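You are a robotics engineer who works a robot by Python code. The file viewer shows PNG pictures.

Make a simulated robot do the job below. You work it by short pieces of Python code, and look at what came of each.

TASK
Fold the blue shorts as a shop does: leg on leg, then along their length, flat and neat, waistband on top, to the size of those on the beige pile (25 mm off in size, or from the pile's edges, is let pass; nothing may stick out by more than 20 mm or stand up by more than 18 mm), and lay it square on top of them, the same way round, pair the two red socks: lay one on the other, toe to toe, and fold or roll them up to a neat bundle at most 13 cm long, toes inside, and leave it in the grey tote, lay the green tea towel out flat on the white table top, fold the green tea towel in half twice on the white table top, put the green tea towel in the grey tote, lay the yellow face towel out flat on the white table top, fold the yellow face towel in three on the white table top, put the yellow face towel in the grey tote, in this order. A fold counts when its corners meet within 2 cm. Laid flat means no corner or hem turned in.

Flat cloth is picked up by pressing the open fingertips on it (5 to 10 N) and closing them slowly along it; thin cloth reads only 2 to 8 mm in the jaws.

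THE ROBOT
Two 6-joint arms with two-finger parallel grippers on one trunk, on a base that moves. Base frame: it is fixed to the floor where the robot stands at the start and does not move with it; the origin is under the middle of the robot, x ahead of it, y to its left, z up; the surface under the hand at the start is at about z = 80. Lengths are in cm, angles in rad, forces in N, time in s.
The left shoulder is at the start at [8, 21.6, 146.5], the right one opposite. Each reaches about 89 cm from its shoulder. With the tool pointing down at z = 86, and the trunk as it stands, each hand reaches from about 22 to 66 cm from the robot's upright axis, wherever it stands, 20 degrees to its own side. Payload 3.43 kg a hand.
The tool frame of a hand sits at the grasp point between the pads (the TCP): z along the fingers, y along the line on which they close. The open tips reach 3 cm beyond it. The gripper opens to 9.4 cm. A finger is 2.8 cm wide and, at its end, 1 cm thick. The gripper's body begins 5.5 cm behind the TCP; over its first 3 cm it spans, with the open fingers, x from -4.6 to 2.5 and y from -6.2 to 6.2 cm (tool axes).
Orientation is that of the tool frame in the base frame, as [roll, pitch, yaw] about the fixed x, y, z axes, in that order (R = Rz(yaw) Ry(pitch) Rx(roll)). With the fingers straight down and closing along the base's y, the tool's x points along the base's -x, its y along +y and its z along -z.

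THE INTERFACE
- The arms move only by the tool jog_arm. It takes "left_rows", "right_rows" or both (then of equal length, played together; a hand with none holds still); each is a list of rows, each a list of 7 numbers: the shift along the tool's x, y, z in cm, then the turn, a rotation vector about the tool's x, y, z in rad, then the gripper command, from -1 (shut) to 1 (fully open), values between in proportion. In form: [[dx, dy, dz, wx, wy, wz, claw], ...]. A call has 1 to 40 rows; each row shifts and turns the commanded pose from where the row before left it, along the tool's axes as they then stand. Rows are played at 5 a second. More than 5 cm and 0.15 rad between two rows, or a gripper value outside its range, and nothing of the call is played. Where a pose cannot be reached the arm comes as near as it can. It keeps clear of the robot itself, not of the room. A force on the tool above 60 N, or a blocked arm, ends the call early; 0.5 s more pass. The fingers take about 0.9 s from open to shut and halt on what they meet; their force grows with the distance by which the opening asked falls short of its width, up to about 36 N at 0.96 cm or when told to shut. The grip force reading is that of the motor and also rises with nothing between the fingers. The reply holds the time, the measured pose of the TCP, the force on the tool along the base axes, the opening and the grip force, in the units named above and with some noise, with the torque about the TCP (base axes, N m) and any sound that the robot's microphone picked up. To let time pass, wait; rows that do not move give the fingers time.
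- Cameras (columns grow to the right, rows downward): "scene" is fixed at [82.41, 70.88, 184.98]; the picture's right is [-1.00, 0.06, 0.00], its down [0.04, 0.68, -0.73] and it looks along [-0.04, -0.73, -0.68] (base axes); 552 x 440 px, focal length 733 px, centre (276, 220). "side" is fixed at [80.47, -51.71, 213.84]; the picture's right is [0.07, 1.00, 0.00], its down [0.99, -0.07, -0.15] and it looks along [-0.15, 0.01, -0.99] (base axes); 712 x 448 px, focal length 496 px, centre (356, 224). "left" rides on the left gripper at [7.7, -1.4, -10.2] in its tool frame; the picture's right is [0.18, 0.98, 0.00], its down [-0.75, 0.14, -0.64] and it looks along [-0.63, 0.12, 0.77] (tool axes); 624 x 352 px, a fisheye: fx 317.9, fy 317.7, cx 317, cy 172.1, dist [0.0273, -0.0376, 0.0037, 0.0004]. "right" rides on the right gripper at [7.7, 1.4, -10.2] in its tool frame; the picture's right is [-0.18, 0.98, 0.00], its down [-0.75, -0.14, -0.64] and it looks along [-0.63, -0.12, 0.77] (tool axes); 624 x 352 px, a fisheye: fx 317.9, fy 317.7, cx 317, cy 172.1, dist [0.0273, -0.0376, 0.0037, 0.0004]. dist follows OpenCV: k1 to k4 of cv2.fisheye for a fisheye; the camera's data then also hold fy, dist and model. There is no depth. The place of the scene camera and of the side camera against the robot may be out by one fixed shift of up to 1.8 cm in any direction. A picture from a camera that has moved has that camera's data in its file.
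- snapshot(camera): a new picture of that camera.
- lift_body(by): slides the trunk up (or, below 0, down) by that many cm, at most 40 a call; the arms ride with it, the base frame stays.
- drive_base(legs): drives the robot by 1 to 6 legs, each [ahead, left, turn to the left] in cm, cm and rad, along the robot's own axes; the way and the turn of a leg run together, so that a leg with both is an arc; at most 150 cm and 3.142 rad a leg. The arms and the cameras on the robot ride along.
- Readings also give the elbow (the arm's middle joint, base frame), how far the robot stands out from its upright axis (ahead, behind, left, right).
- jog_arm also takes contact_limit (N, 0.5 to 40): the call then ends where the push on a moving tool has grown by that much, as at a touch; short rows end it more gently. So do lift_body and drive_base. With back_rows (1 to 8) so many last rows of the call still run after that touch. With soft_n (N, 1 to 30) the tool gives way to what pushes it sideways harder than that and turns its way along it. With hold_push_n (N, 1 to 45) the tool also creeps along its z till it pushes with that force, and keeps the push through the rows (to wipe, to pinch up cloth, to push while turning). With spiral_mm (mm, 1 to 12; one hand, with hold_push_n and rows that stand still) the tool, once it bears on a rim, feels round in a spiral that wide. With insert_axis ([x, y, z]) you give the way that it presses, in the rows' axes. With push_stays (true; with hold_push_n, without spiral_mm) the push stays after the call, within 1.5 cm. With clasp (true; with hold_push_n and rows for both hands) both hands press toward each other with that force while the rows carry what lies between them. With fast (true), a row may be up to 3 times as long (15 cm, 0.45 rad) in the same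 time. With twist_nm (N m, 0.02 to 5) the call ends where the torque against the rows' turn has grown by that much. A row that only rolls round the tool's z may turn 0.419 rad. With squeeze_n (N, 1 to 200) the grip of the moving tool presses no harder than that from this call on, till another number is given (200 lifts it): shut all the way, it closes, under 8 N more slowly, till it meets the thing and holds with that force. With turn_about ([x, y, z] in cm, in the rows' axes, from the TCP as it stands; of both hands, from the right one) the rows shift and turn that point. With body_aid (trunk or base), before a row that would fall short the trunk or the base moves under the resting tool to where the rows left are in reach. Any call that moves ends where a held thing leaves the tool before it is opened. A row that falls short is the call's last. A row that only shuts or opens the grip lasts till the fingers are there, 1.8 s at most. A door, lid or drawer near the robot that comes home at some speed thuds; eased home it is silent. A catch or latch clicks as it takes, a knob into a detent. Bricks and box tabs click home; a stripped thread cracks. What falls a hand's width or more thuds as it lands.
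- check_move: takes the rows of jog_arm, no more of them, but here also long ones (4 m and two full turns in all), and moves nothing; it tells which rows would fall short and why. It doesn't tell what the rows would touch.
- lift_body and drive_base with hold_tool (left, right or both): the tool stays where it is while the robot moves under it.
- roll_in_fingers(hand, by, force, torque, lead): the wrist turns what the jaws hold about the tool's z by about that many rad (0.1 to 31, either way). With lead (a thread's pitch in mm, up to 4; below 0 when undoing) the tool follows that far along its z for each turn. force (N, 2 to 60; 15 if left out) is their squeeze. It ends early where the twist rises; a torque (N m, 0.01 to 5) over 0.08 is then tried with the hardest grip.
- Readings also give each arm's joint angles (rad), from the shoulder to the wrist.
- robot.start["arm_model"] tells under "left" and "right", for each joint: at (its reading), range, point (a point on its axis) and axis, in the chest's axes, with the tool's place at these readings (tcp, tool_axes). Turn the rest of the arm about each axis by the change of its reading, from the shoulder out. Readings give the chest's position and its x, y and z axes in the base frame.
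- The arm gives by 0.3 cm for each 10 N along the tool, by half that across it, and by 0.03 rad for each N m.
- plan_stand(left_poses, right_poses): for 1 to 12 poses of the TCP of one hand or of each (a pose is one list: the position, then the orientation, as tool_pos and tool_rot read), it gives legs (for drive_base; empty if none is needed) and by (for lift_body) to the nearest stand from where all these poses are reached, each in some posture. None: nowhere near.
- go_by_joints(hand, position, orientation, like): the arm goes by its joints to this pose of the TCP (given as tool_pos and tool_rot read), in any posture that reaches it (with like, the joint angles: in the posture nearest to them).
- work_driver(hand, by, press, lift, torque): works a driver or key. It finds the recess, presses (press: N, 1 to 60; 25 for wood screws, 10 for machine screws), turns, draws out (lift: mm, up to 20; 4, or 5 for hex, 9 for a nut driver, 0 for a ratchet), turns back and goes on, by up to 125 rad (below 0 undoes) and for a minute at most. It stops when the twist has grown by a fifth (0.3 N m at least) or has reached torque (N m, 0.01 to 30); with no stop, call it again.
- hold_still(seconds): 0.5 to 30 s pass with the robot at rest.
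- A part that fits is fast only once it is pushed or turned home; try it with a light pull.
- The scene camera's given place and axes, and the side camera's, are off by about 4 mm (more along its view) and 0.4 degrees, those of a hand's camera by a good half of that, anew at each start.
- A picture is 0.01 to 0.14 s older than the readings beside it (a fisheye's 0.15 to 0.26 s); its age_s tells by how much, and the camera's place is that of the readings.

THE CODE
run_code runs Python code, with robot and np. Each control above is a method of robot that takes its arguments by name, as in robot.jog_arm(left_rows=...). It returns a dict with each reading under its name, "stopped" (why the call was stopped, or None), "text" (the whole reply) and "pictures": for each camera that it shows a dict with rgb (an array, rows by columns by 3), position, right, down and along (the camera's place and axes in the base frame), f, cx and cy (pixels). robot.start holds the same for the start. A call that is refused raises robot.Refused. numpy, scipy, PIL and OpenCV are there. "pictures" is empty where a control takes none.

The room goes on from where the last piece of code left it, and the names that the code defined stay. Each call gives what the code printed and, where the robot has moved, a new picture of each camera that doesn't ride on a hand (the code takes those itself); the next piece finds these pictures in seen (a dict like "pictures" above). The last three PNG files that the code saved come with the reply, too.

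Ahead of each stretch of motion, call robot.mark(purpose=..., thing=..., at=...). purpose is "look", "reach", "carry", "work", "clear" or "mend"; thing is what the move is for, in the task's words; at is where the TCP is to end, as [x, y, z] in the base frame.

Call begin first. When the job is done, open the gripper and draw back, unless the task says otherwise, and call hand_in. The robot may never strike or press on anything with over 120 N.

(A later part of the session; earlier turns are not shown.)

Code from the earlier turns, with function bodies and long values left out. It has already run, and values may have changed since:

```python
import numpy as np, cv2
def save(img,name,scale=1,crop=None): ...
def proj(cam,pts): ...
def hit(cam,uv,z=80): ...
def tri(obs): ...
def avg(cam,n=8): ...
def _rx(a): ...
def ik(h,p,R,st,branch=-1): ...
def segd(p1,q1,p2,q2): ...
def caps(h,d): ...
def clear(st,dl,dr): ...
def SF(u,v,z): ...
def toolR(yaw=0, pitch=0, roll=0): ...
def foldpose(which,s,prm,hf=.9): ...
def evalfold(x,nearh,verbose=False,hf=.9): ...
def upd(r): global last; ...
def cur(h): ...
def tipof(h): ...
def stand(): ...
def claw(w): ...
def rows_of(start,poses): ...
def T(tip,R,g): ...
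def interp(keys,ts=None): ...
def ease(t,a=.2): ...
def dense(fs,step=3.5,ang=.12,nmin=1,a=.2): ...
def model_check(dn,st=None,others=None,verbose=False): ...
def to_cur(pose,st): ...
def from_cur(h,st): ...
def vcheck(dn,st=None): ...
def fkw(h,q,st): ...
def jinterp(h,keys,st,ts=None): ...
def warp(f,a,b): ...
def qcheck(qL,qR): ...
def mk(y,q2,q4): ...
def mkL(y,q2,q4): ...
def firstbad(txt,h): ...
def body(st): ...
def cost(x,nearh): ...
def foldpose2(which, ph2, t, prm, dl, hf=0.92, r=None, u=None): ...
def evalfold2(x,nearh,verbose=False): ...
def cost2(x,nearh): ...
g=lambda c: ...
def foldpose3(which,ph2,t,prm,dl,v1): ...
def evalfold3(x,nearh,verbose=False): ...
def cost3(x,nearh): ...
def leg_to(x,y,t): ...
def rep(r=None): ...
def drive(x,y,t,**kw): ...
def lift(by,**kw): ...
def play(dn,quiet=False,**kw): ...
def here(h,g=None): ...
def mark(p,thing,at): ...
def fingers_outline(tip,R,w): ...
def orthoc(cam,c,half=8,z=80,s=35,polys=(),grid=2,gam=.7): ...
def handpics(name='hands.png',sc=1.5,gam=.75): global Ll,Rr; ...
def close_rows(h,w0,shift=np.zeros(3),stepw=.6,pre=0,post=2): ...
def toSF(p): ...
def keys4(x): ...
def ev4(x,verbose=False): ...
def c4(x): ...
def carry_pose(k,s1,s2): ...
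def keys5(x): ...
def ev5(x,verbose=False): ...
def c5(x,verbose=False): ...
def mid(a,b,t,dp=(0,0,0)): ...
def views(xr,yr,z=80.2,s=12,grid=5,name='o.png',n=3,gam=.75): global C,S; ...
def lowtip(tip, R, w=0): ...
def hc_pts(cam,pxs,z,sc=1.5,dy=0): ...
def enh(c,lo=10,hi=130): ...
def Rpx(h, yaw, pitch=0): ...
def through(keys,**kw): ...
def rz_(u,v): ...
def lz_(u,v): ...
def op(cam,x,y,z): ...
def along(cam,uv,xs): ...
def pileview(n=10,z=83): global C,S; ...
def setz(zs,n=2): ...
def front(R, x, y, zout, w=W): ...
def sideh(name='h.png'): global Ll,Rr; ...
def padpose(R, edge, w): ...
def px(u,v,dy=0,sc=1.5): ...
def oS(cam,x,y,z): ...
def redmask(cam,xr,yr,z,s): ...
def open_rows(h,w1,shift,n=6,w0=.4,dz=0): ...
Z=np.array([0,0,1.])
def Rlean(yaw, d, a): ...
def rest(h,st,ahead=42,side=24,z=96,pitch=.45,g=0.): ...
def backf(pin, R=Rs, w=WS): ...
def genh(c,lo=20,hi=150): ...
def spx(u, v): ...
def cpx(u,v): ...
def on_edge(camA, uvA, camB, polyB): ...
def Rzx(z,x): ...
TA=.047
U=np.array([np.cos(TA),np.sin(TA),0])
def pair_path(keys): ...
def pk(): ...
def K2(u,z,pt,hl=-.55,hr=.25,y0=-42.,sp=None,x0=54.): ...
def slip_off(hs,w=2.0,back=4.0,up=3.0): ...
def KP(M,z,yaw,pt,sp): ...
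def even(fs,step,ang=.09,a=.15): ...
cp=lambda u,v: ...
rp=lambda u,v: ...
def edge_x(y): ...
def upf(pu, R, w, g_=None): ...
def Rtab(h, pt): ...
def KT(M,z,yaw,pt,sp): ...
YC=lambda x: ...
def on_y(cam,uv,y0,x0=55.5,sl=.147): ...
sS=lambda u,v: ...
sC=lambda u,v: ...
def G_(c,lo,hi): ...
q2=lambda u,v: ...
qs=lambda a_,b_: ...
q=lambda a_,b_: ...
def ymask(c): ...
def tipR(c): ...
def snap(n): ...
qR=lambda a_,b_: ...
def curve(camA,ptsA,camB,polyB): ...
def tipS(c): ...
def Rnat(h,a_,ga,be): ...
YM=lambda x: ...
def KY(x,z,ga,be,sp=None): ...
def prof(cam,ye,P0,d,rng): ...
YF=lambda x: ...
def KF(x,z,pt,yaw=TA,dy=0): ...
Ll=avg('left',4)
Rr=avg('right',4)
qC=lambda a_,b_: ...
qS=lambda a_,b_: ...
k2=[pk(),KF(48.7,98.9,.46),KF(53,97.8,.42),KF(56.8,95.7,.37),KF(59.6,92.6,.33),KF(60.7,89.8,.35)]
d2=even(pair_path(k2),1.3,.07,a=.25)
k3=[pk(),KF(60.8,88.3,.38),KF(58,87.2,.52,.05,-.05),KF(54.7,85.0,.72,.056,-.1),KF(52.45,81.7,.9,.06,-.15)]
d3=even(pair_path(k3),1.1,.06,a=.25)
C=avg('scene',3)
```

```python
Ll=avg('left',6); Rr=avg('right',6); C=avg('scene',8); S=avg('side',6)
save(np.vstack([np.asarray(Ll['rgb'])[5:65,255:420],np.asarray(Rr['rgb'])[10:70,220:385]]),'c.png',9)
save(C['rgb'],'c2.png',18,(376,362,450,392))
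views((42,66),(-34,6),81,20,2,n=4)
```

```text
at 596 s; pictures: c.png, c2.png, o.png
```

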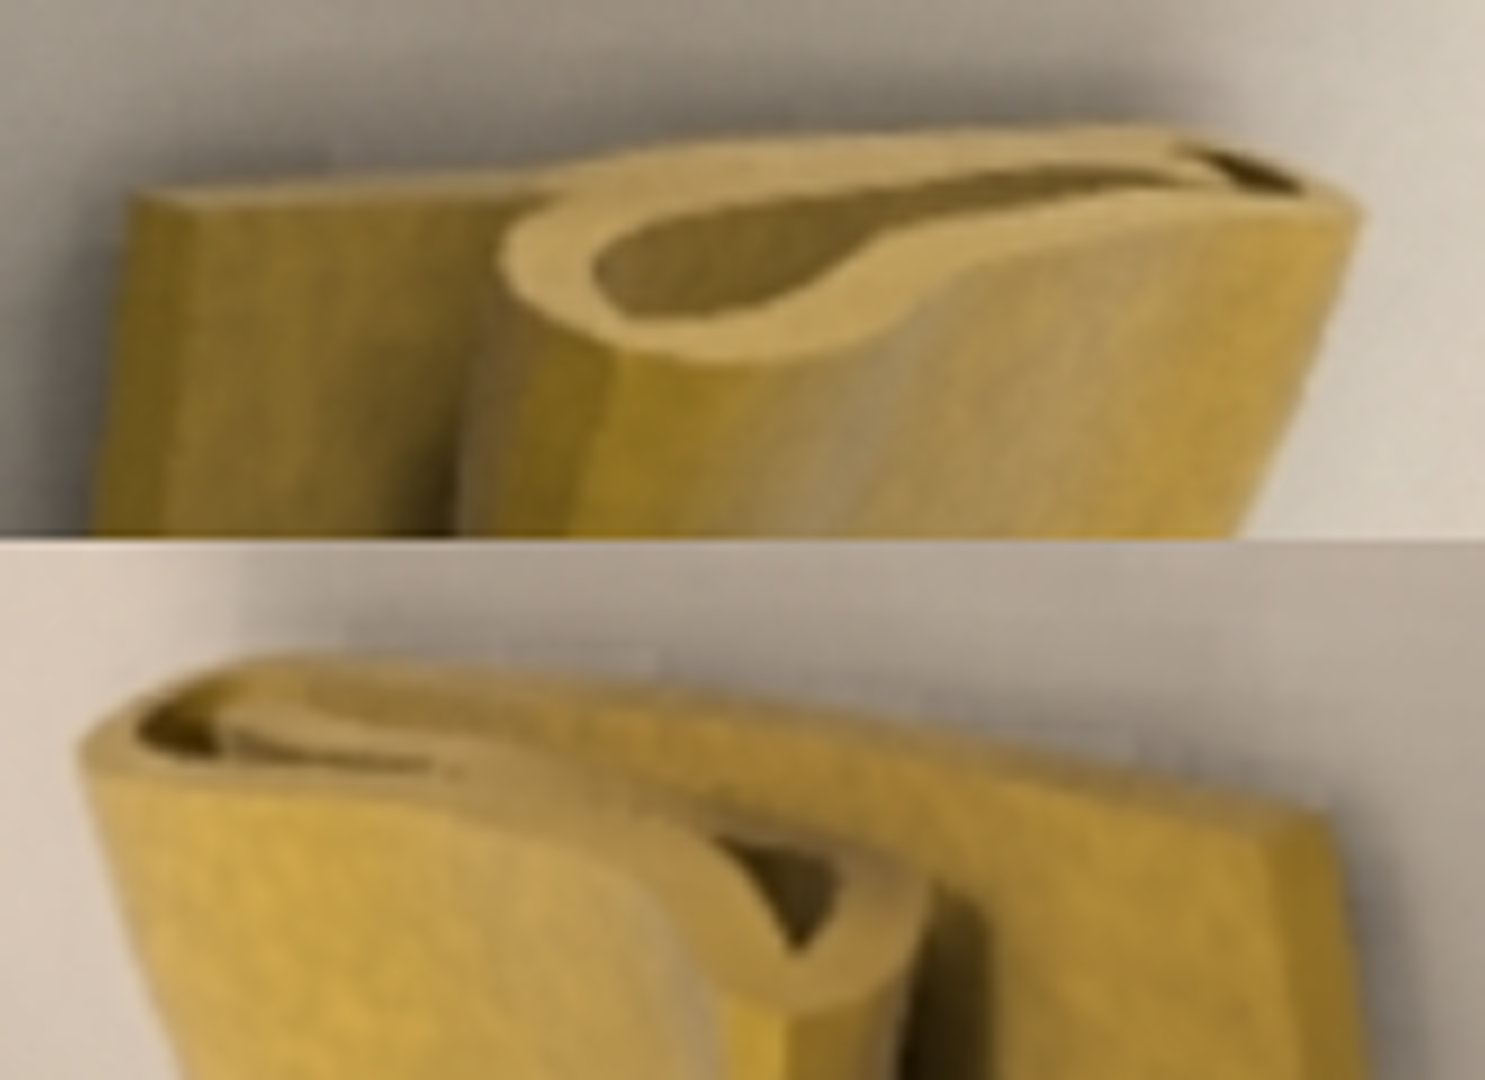

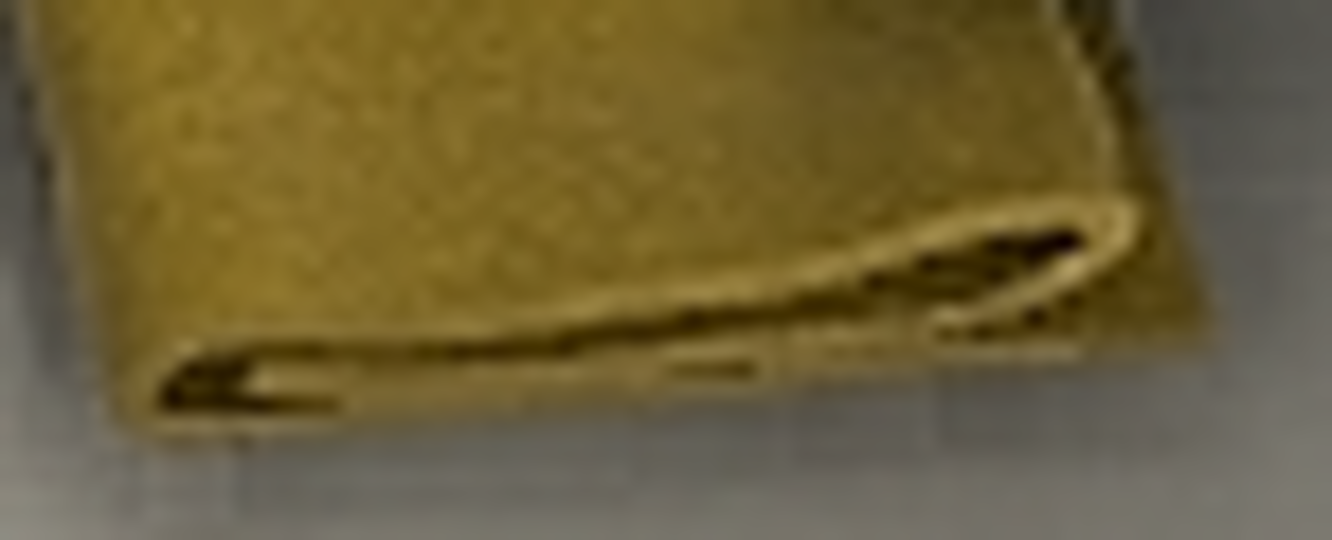

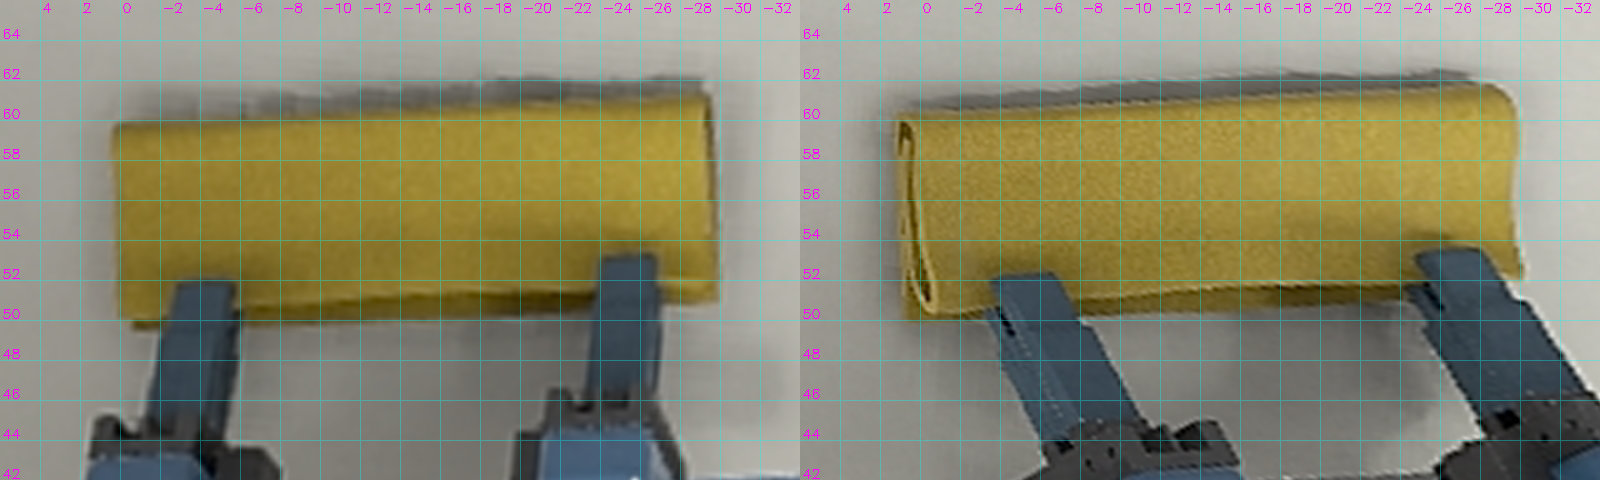

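```python
dn=slip_off(['left','right'],w=2.2,back=4.2,up=3.5)
print(model_check(dn))
mark('clear','yellow face towel',dn['left'][-1][0])
r=play(dn)
r=upd(robot.hold_still(seconds=2.0))
handpics(); C=avg('scene',8); save(C['rgb'],'c2.png',18,(376,362,450,392))
views((42,66),(-34,6),81,20,2,n=4)
```

```text
((np.float64(0.36), 'left', 5, array([-0.61, -0.4 ,  0.  ,  1.94, -0.66, -0.86, -0.68]), np.float64(-23.7)), (np.float64(9.5), 'Lfa-col', 5))
t 598.0 stopped: None | stand [  5.09 -16.56   0.04 139.97]
  left tip [48.22 -4.7  86.  ] F [-0.1, -1.1, -0.5] w 2.2 ff 0.1 q [-0.61 -0.4   0.    1.94 -0.65 -0.86 -0.69]
  right tip [ 49.38 -25.74  85.97] F [0.1, -0.6, 0.9] w 2.2 ff 0.1 q [-0.52 -0.42  0.    1.96 -0.57 -0.79 -0.82]
  >> left joints allow a turn about the tool's z of [2.269, -3.665]
  >> right joints allow a turn about the tool's z of [3.84, -2.094]
  err {'left': array([ 0.03, -0.02,  0.06]), 'right': array([-0.05, -0.1 , -0.02])}
at 600 s; pictures: scene, side, hands.png, c2.png, o.png
```

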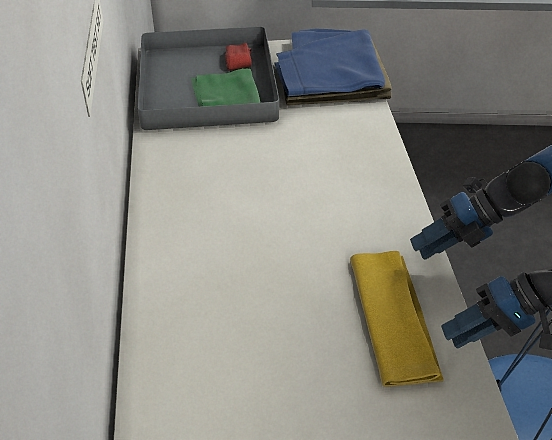

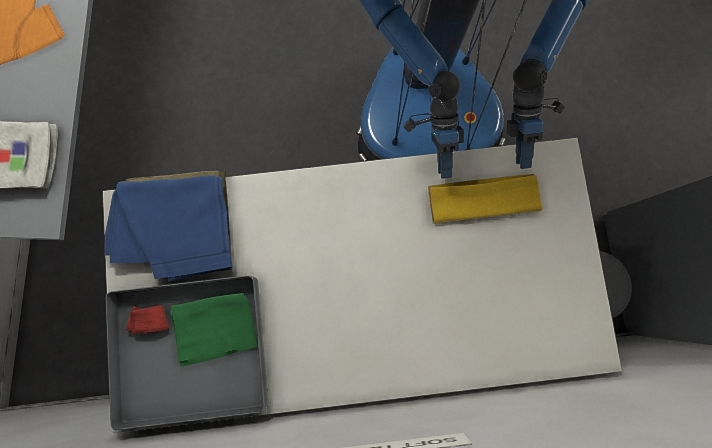

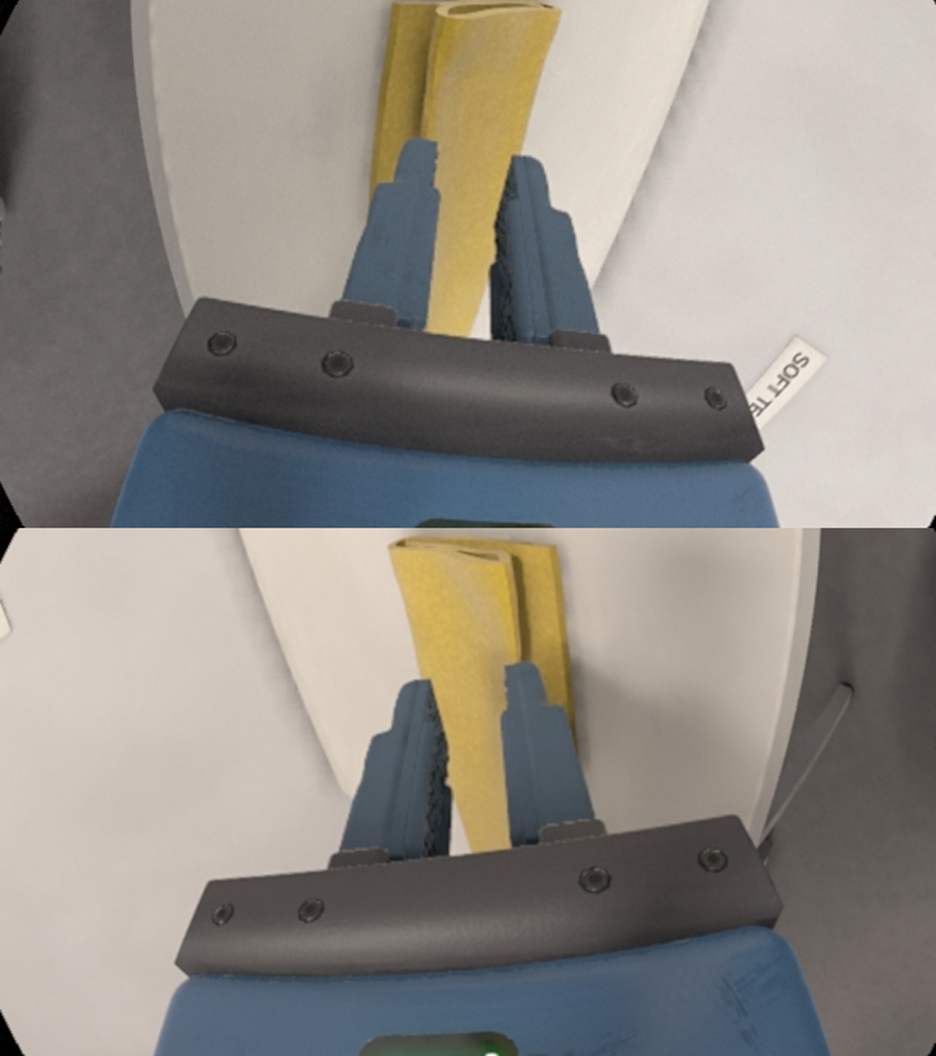

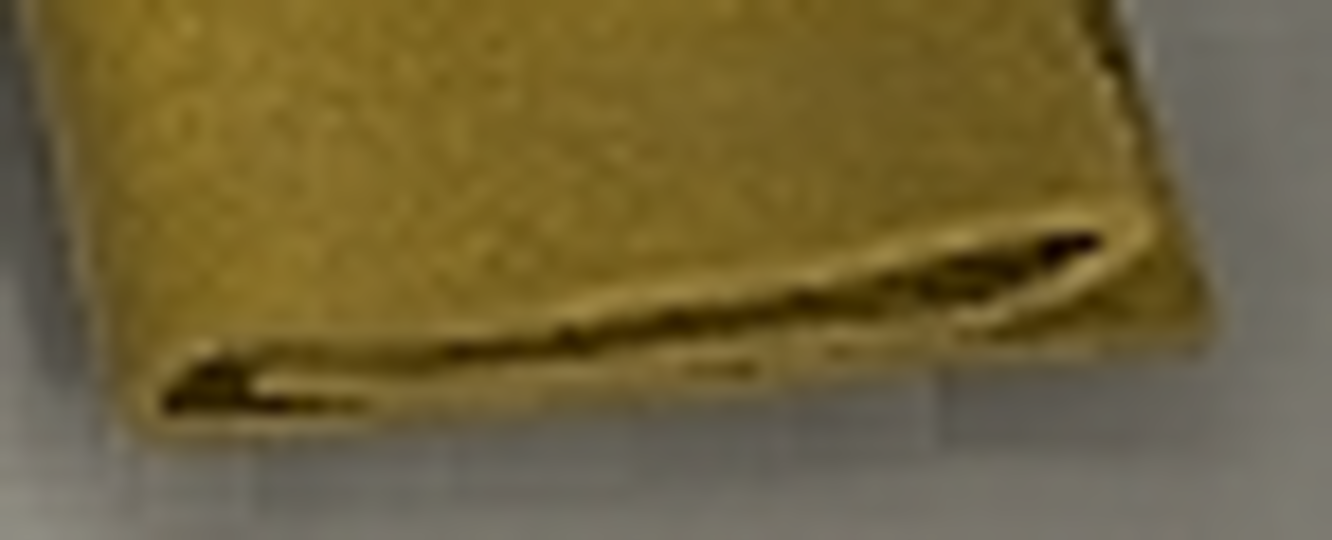

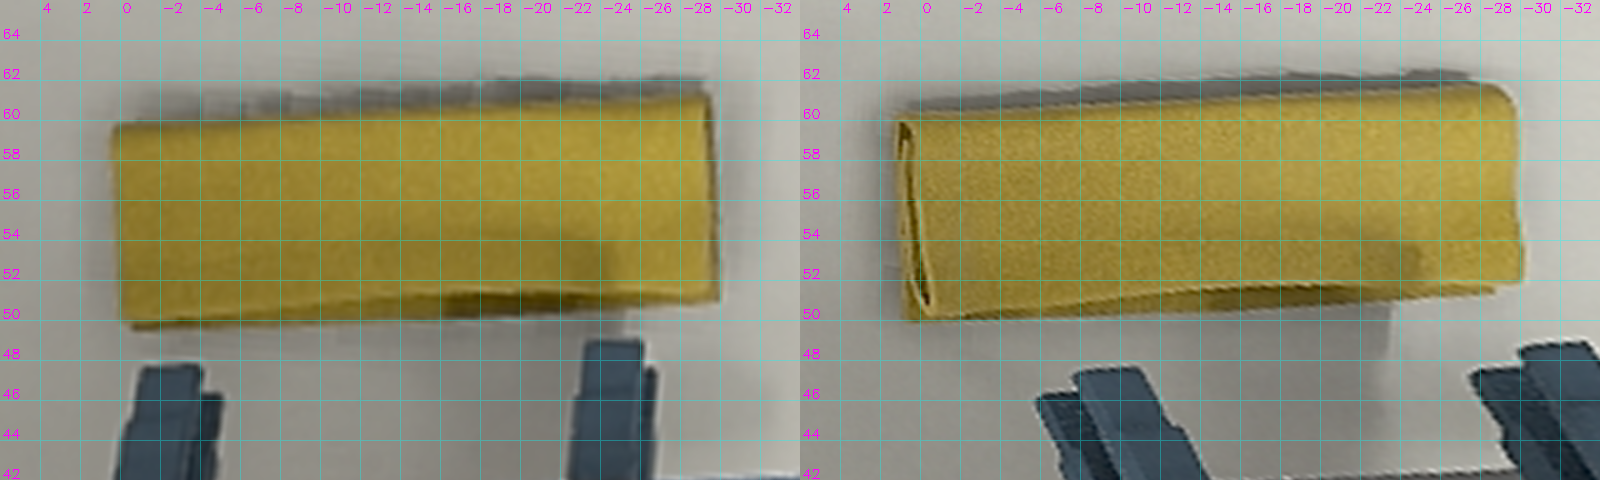

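```python
Ll=avg('left',6); Rr=avg('right',6); S=avg('side',8)
save(np.vstack([np.asarray(Ll['rgb'])[0:40,250:385],np.asarray(Rr['rgb'])[0:40,250:385]]),'c.png',11)
qC=lambda a_,b_:(376+a_/18-.47,362+b_/18-.47)
print('noseL',tri([(C,qC(1135,222)),(Ll,px(437,12))]))
print('cornerL',tri([(C,qC(1212,330)),(Ll,px(393,3))]))
print('foldL',tri([(C,qC(135,400)),(Ll,px(558,10))]))
print('noseR',tri([(S,proj(S,np.array([51.1,-29.2,81]))),(Rr,px(511,556,528))]),'cornerR',hit(Rr,px(556,546,528),80.2))
```

```text
noseL (array([50.42664575, -0.3893322 , 81.22897268]), [np.float64(0.022427396105913124), np.float64(0.02242739610590956)])
cornerL (array([49.51638643, -0.28630813, 79.70814621]), [np.float64(0.0723026513451633), np.float64(0.07230265134516427)])
foldL (array([60.11267836,  0.36100276, 80.87969236]), [np.float64(0.32159809192679584), np.float64(0.32159809192678923)])
noseR (array([ 51.37336189, -29.44519813,  82.15089385]), [np.float64(0.051923527504484236), np.float64(0.05192352750447931)]) cornerR [ 51.03105547 -29.44999967  80.2       ]
at 600 s; pictures: c.png
```

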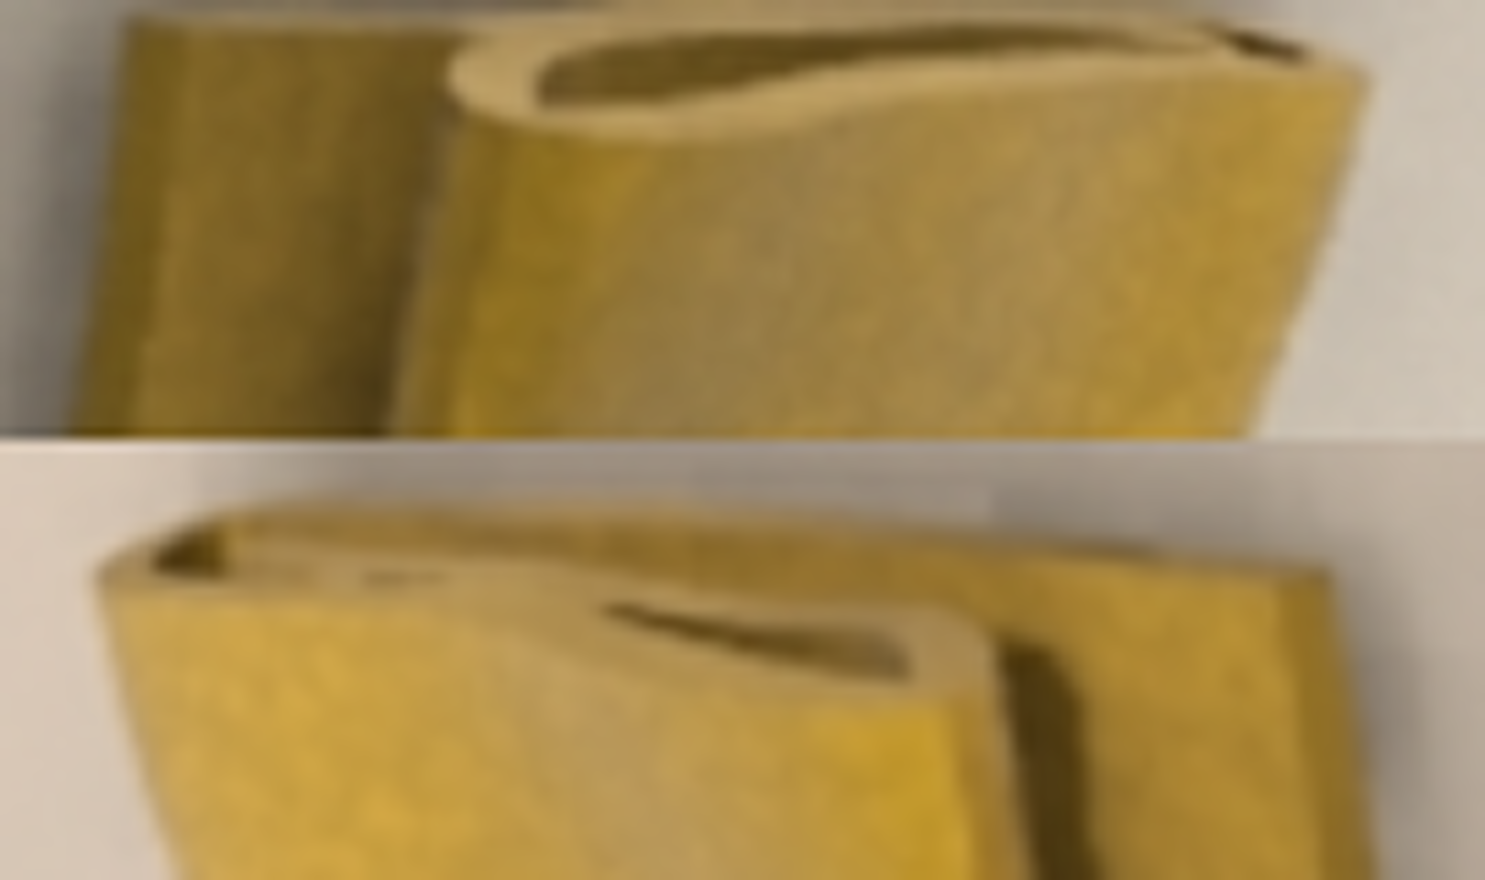

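```python
g2=claw(2.2)
def edgepose(h,c,R,w,g_=None):
    # pose with the lower finger's outer tip edge at c
    n=R[:,1]*np.sign(R[2,1]); return T(np.asarray(c,float)+n*(w/2+.75),R,claw(w) if g_ is None else g_)
RPt={h:Rpx(h,TA,.8) for h in ('left','right')}
CP={'left':np.array([51.4,-2.2,0]),'right':np.array([52.6,-27.7,0])}
dn=dense({h:interp([here(h),edgepose(h,CP[h]+[-.8,0,84.3],RPt[h],2.2),edgepose(h,CP[h]+[.2,0,82.7],RPt[h],2.2)]) for h in CP},1.8,.06)
print(len(dn['left']),model_check(dn))
mark('work','yellow face towel',dn['left'][-1][0]-Z*1.8)
r=play(dn)
d2={h:[edgepose(h,CP[h]+[x_,0,z_],RPt[h],2.2) for x_,z_ in ((.15,82.1),(.0,81.55),(-.2,81.15),(-.3,80.9),(-.3,80.72),(-.3,80.72),(-.3,80.72))] for h in CP}
r=play(d2,contact_limit=12)
handpics()
```

```text
6 ((np.float64(0.4), 'left', 0, array([-0.57, -0.39,  0.  ,  1.94, -0.61, -0.85, -0.75]), np.float64(-23.7)), (np.float64(9.5), 'Rfa-col', 5))
t 601.6 stopped: None | stand [  5.09 -16.57   0.04 139.97]
  left tip [52.85 -2.08 84.05] F [0.3, 0.0, 1.5] w 2.2 ff 0.1 q [-0.37 -0.28  0.    1.85 -0.36 -0.84 -1.06]
  right tip [ 54.13 -27.65  84.09] F [0.2, -0.7, 2.6] w 2.2 ff 0.2 q [-0.34 -0.29  0.    1.86 -0.33 -0.82 -1.11]
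  >> left joints allow a turn about the tool's z of [1.92, -4.014]
  >> right joints allow a turn about the tool's z of [4.014, -1.92]
  err {'left': array([-0.04,  0.07,  0.02]), 'right': array([ 0.03, -0.02,  0.05])}
t 603.2 stopped: None | stand [  5.   -16.57   0.04 139.98]
  left tip [52.43 -2.21 82.34] F [3.4, -0.2, 9.7] w 2.11 ff 0.0 q [-0.39 -0.28  0.    1.79 -0.4  -0.78 -0.99]
  right tip [ 53.63 -27.54  82.31] F [2.0, -1.9, 8.9] w 2.11 ff 0.1 q [-0.35 -0.29  0.    1.8  -0.35 -0.77 -1.07]
  >> left_mean force [3.43, -0.17, 9.46]
  >> right_mean force [2.29, -1.81, 8.62]
  >> left joints allow a turn about the tool's z of [1.92, -4.014]
  >> right joints allow a turn about the tool's z of [4.014, -1.92]
  err {'left': array([ 0.02, -0.08,  0.27]), 'right': array([0.03, 0.09, 0.25])}
at 603 s; pictures: scene, side, hands.png
```

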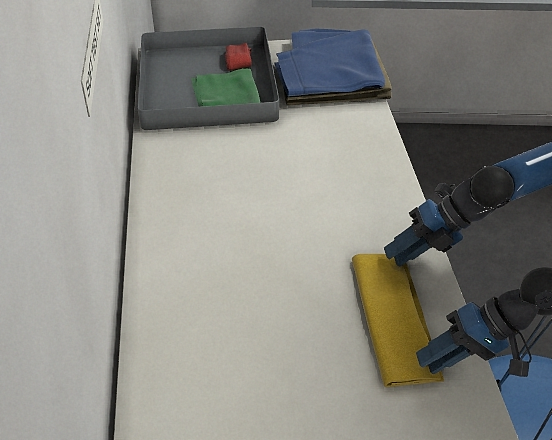

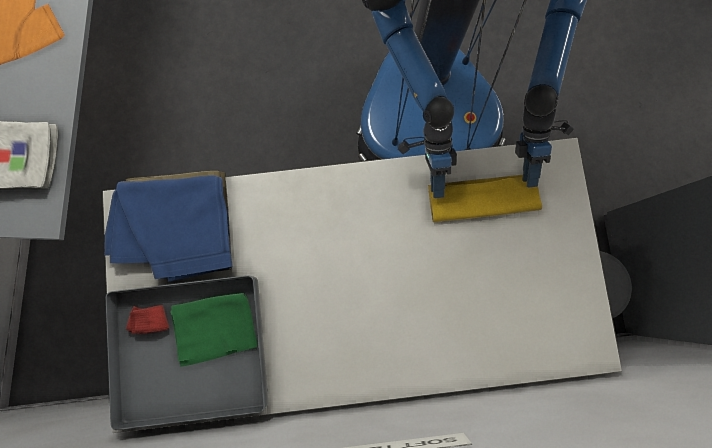

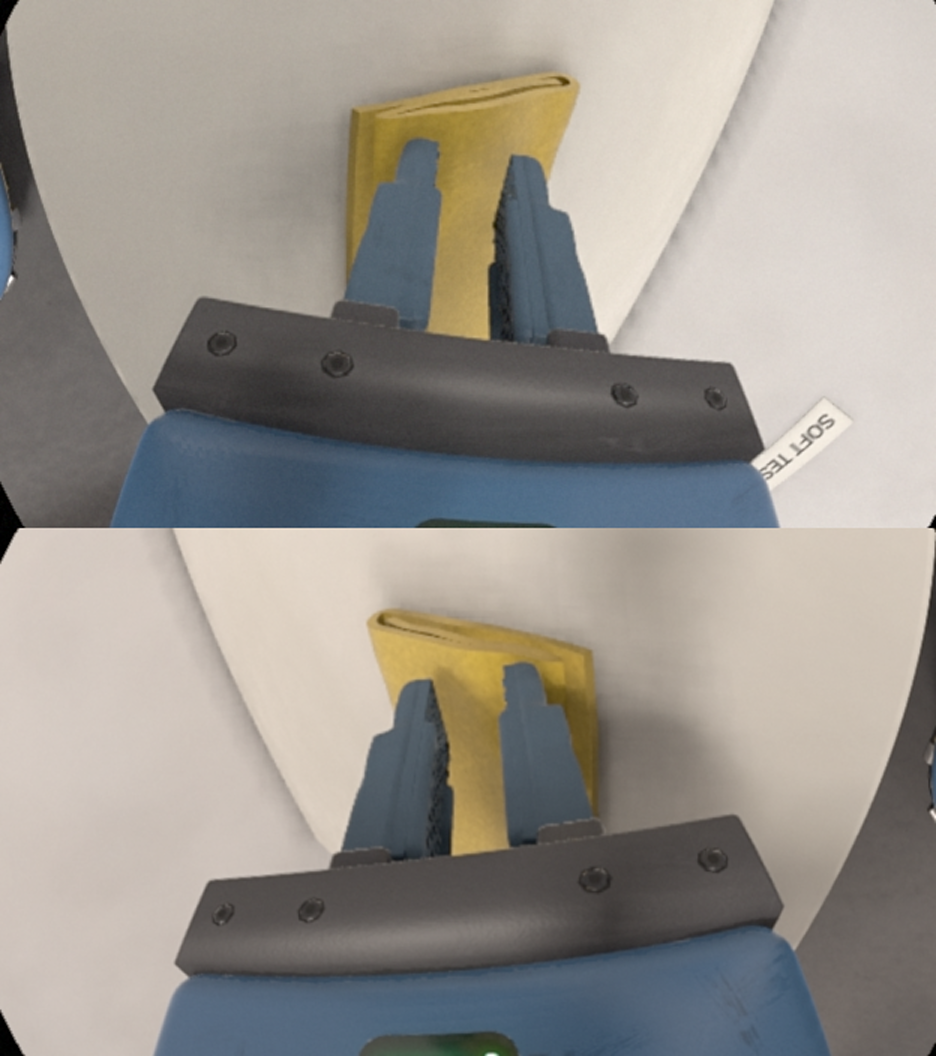

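```python
CS={'left':np.array([54.1,-4.7,0]),'right':np.array([55.3,-25.3,0])}
dn=dense({h:interp([here(h),edgepose(h,CP[h]+[-.1,0,83.4],RPt[h],2.2),edgepose(h,CS[h]+[-.4,0,85.6],RPt[h],2.2)]) for h in CP},1.6,.06)
mark('clear','yellow face towel',dn['left'][-1][0])
r=play(dn)
r=upd(robot.hold_still(seconds=2.0))
handpics(); C=avg('scene',8); save(C['rgb'],'c2.png',18,(376,362,450,392))
views((36,66),(-34,6),81,20,2,n=4)
```

```text
t 605.1 stopped: None | stand [  5.1  -16.56   0.04 139.97]
  left tip [54.96 -4.67 86.53] F [-2.1, 2.9, 1.4] w 2.2 ff 0.0 q [-0.44 -0.2   0.    1.87 -0.37 -0.96 -1.03]
  right tip [ 56.18 -25.29  86.61] F [-1.6, -0.7, 2.1] w 2.2 ff 0.0 q [-0.38 -0.22  0.    1.88 -0.34 -0.93 -1.09]
  >> left joints allow a turn about the tool's z of [1.92, -4.014]
  >> right joints allow a turn about the tool's z of [4.014, -1.92]
  err {'left': array([-0.01, -0.02, -0.38]), 'right': array([ 0.  , -0.05, -0.31])}
at 607 s; pictures: scene, side, hands.png, c2.png, o.png
```

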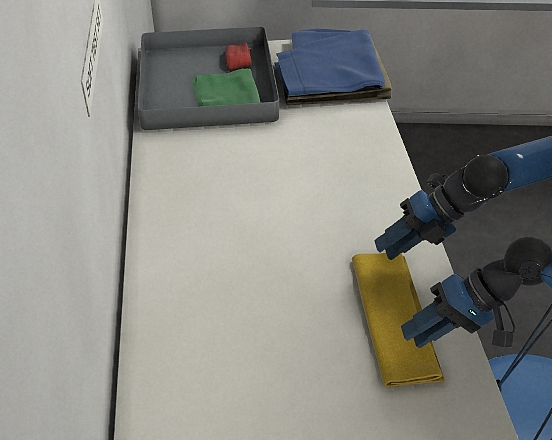

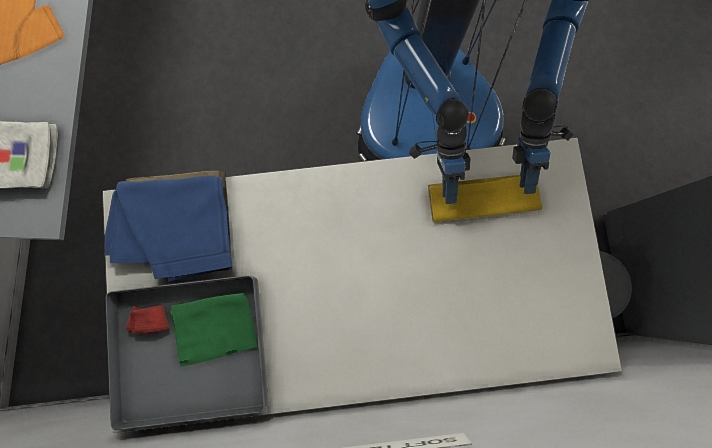

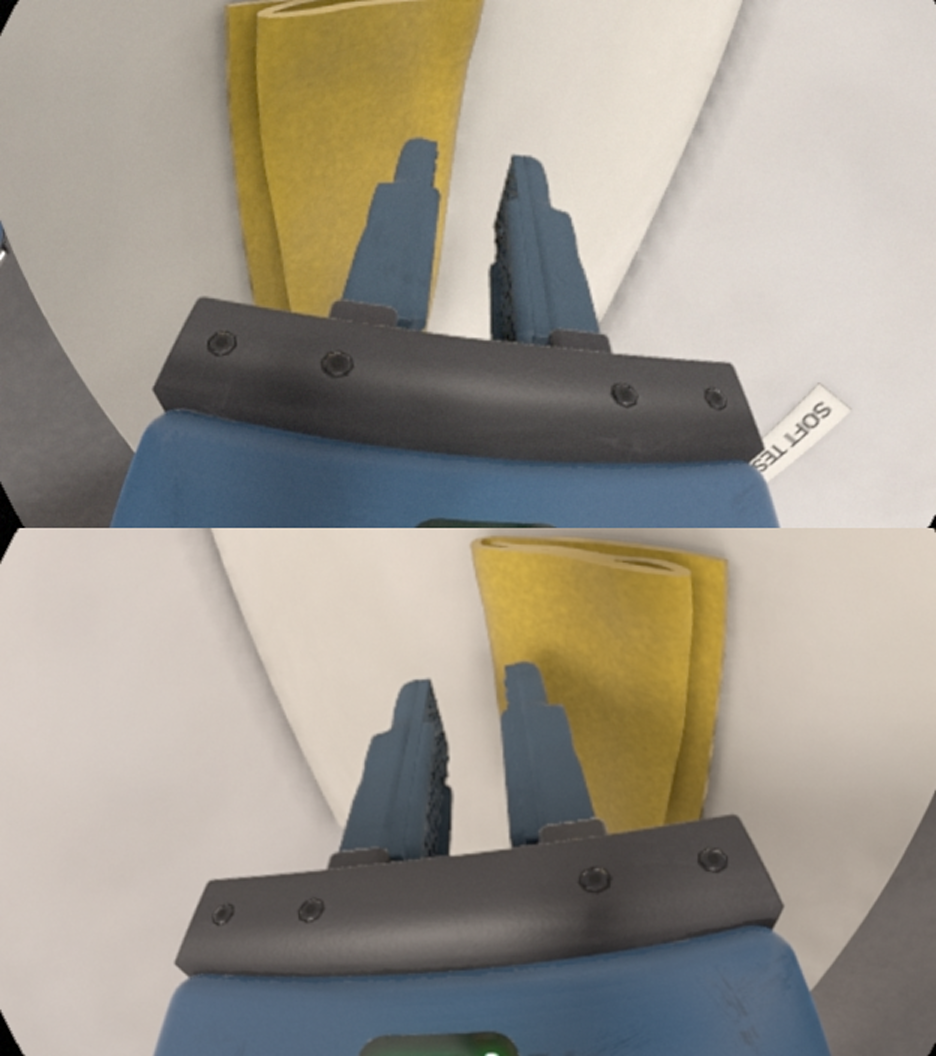

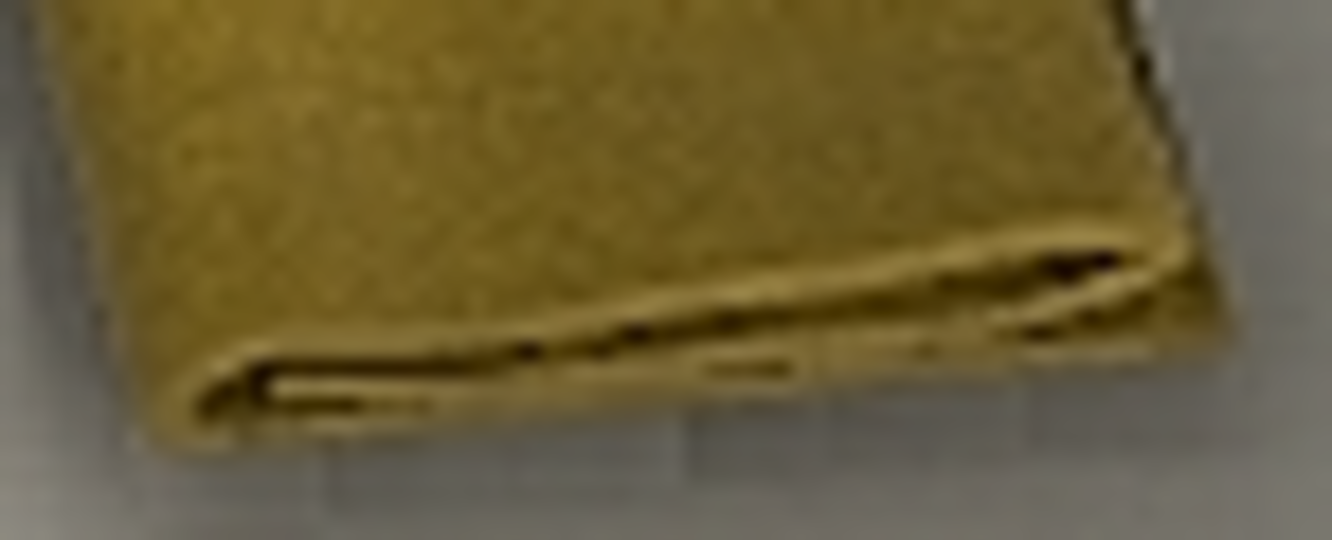

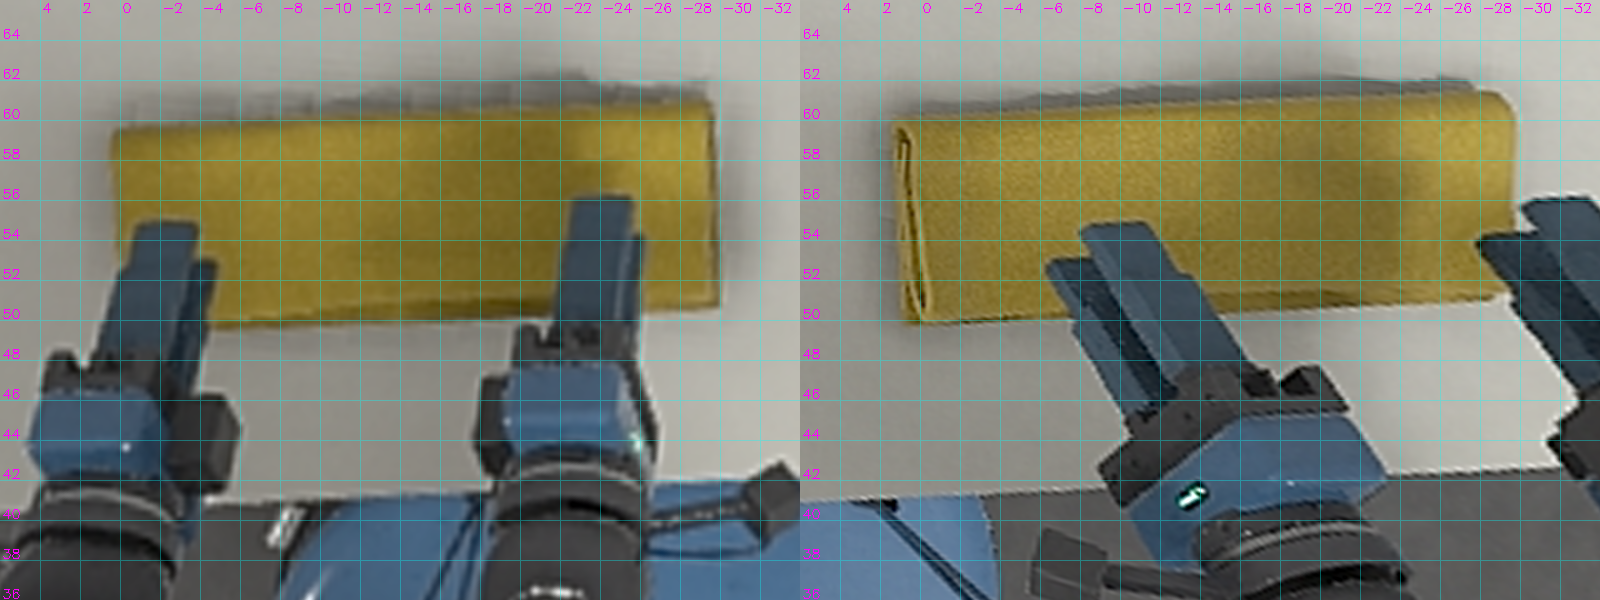

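```python
print([hit(Ll,px(*p_),80.2).round(2) for p_ in ((227,8),(232,150),(252,300))],[hit(Rr,px(*p_,528),80.2).round(2) for p_ in ((728,562),(722,690),(703,815))])
print([hit(Ll,px(*p_),80.).round(2) for p_ in ((30,315),(100,410))])
d2={h:[edgepose(h,CS[h]+[x_,0,z_],RPt[h],2.2) for x_,z_ in ((-.2,84.0),(0,82.7),(0,81.8),(0,81.25),(0,80.95),(0,80.8),(0,80.8))] for h in CS}
mark('carry','yellow face towel',d2['left'][-1][0]-U*11.5)
r=play(d2)
if not r['stopped']:
    r=upd(robot.drive_base(legs=[[-11.4,0,0]])); rep(r)
handpics(); views((30,60),(-34,6),80.3,20,2,n=4)
```

```text
[array([49.13, -0.28, 80.2 ]), array([49.3 , -5.27, 80.2 ]), array([ 49.54, -12.64,  80.2 ])] [array([ 50.73, -29.39,  80.2 ]), array([ 50.46, -24.79,  80.2 ]), array([ 50.21, -18.69,  80.2 ])]
[array([40.3 , -9.06, 80.  ]), array([ 40.99, -15.41,  80.  ])]
t 608.5 stopped: None | stand [  4.96 -16.57   0.04 139.98]
  left tip [55.43 -4.6  82.41] F [0.3, 0.7, 6.9] w 2.16 ff 0.1 q [-0.44 -0.18  0.    1.71 -0.44 -0.82 -0.95]
  right tip [ 56.58 -25.2   82.46] F [-0.1, -1.1, 7.8] w 2.16 ff 0.1 q [-0.38 -0.19  0.    1.72 -0.38 -0.8  -1.03]
  >> left joints allow a turn about the tool's z of [1.92, -3.84]
  >> right joints allow a turn about the tool's z of [4.014, -1.92]
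  err {'left': array([0.03, 0.02, 0.27]), 'right': array([-0.01,  0.03,  0.32])}
t 616.3 stopped: None | stand [ -6.44 -17.1    0.05 139.97]
  left tip [44.01 -5.07 82.44] F [1.3, -0.2, 4.2] w 2.16 ff 0.0 q [-0.44 -0.18  0.    1.71 -0.44 -0.82 -0.95]
  right tip [ 45.29 -25.63  82.48] F [1.4, -1.0, 6.4] w 2.13 ff 0.1 q [-0.38 -0.19  0.    1.72 -0.38 -0.8  -1.03]
at 616 s; pictures: scene, side, hands.png, o.png
```

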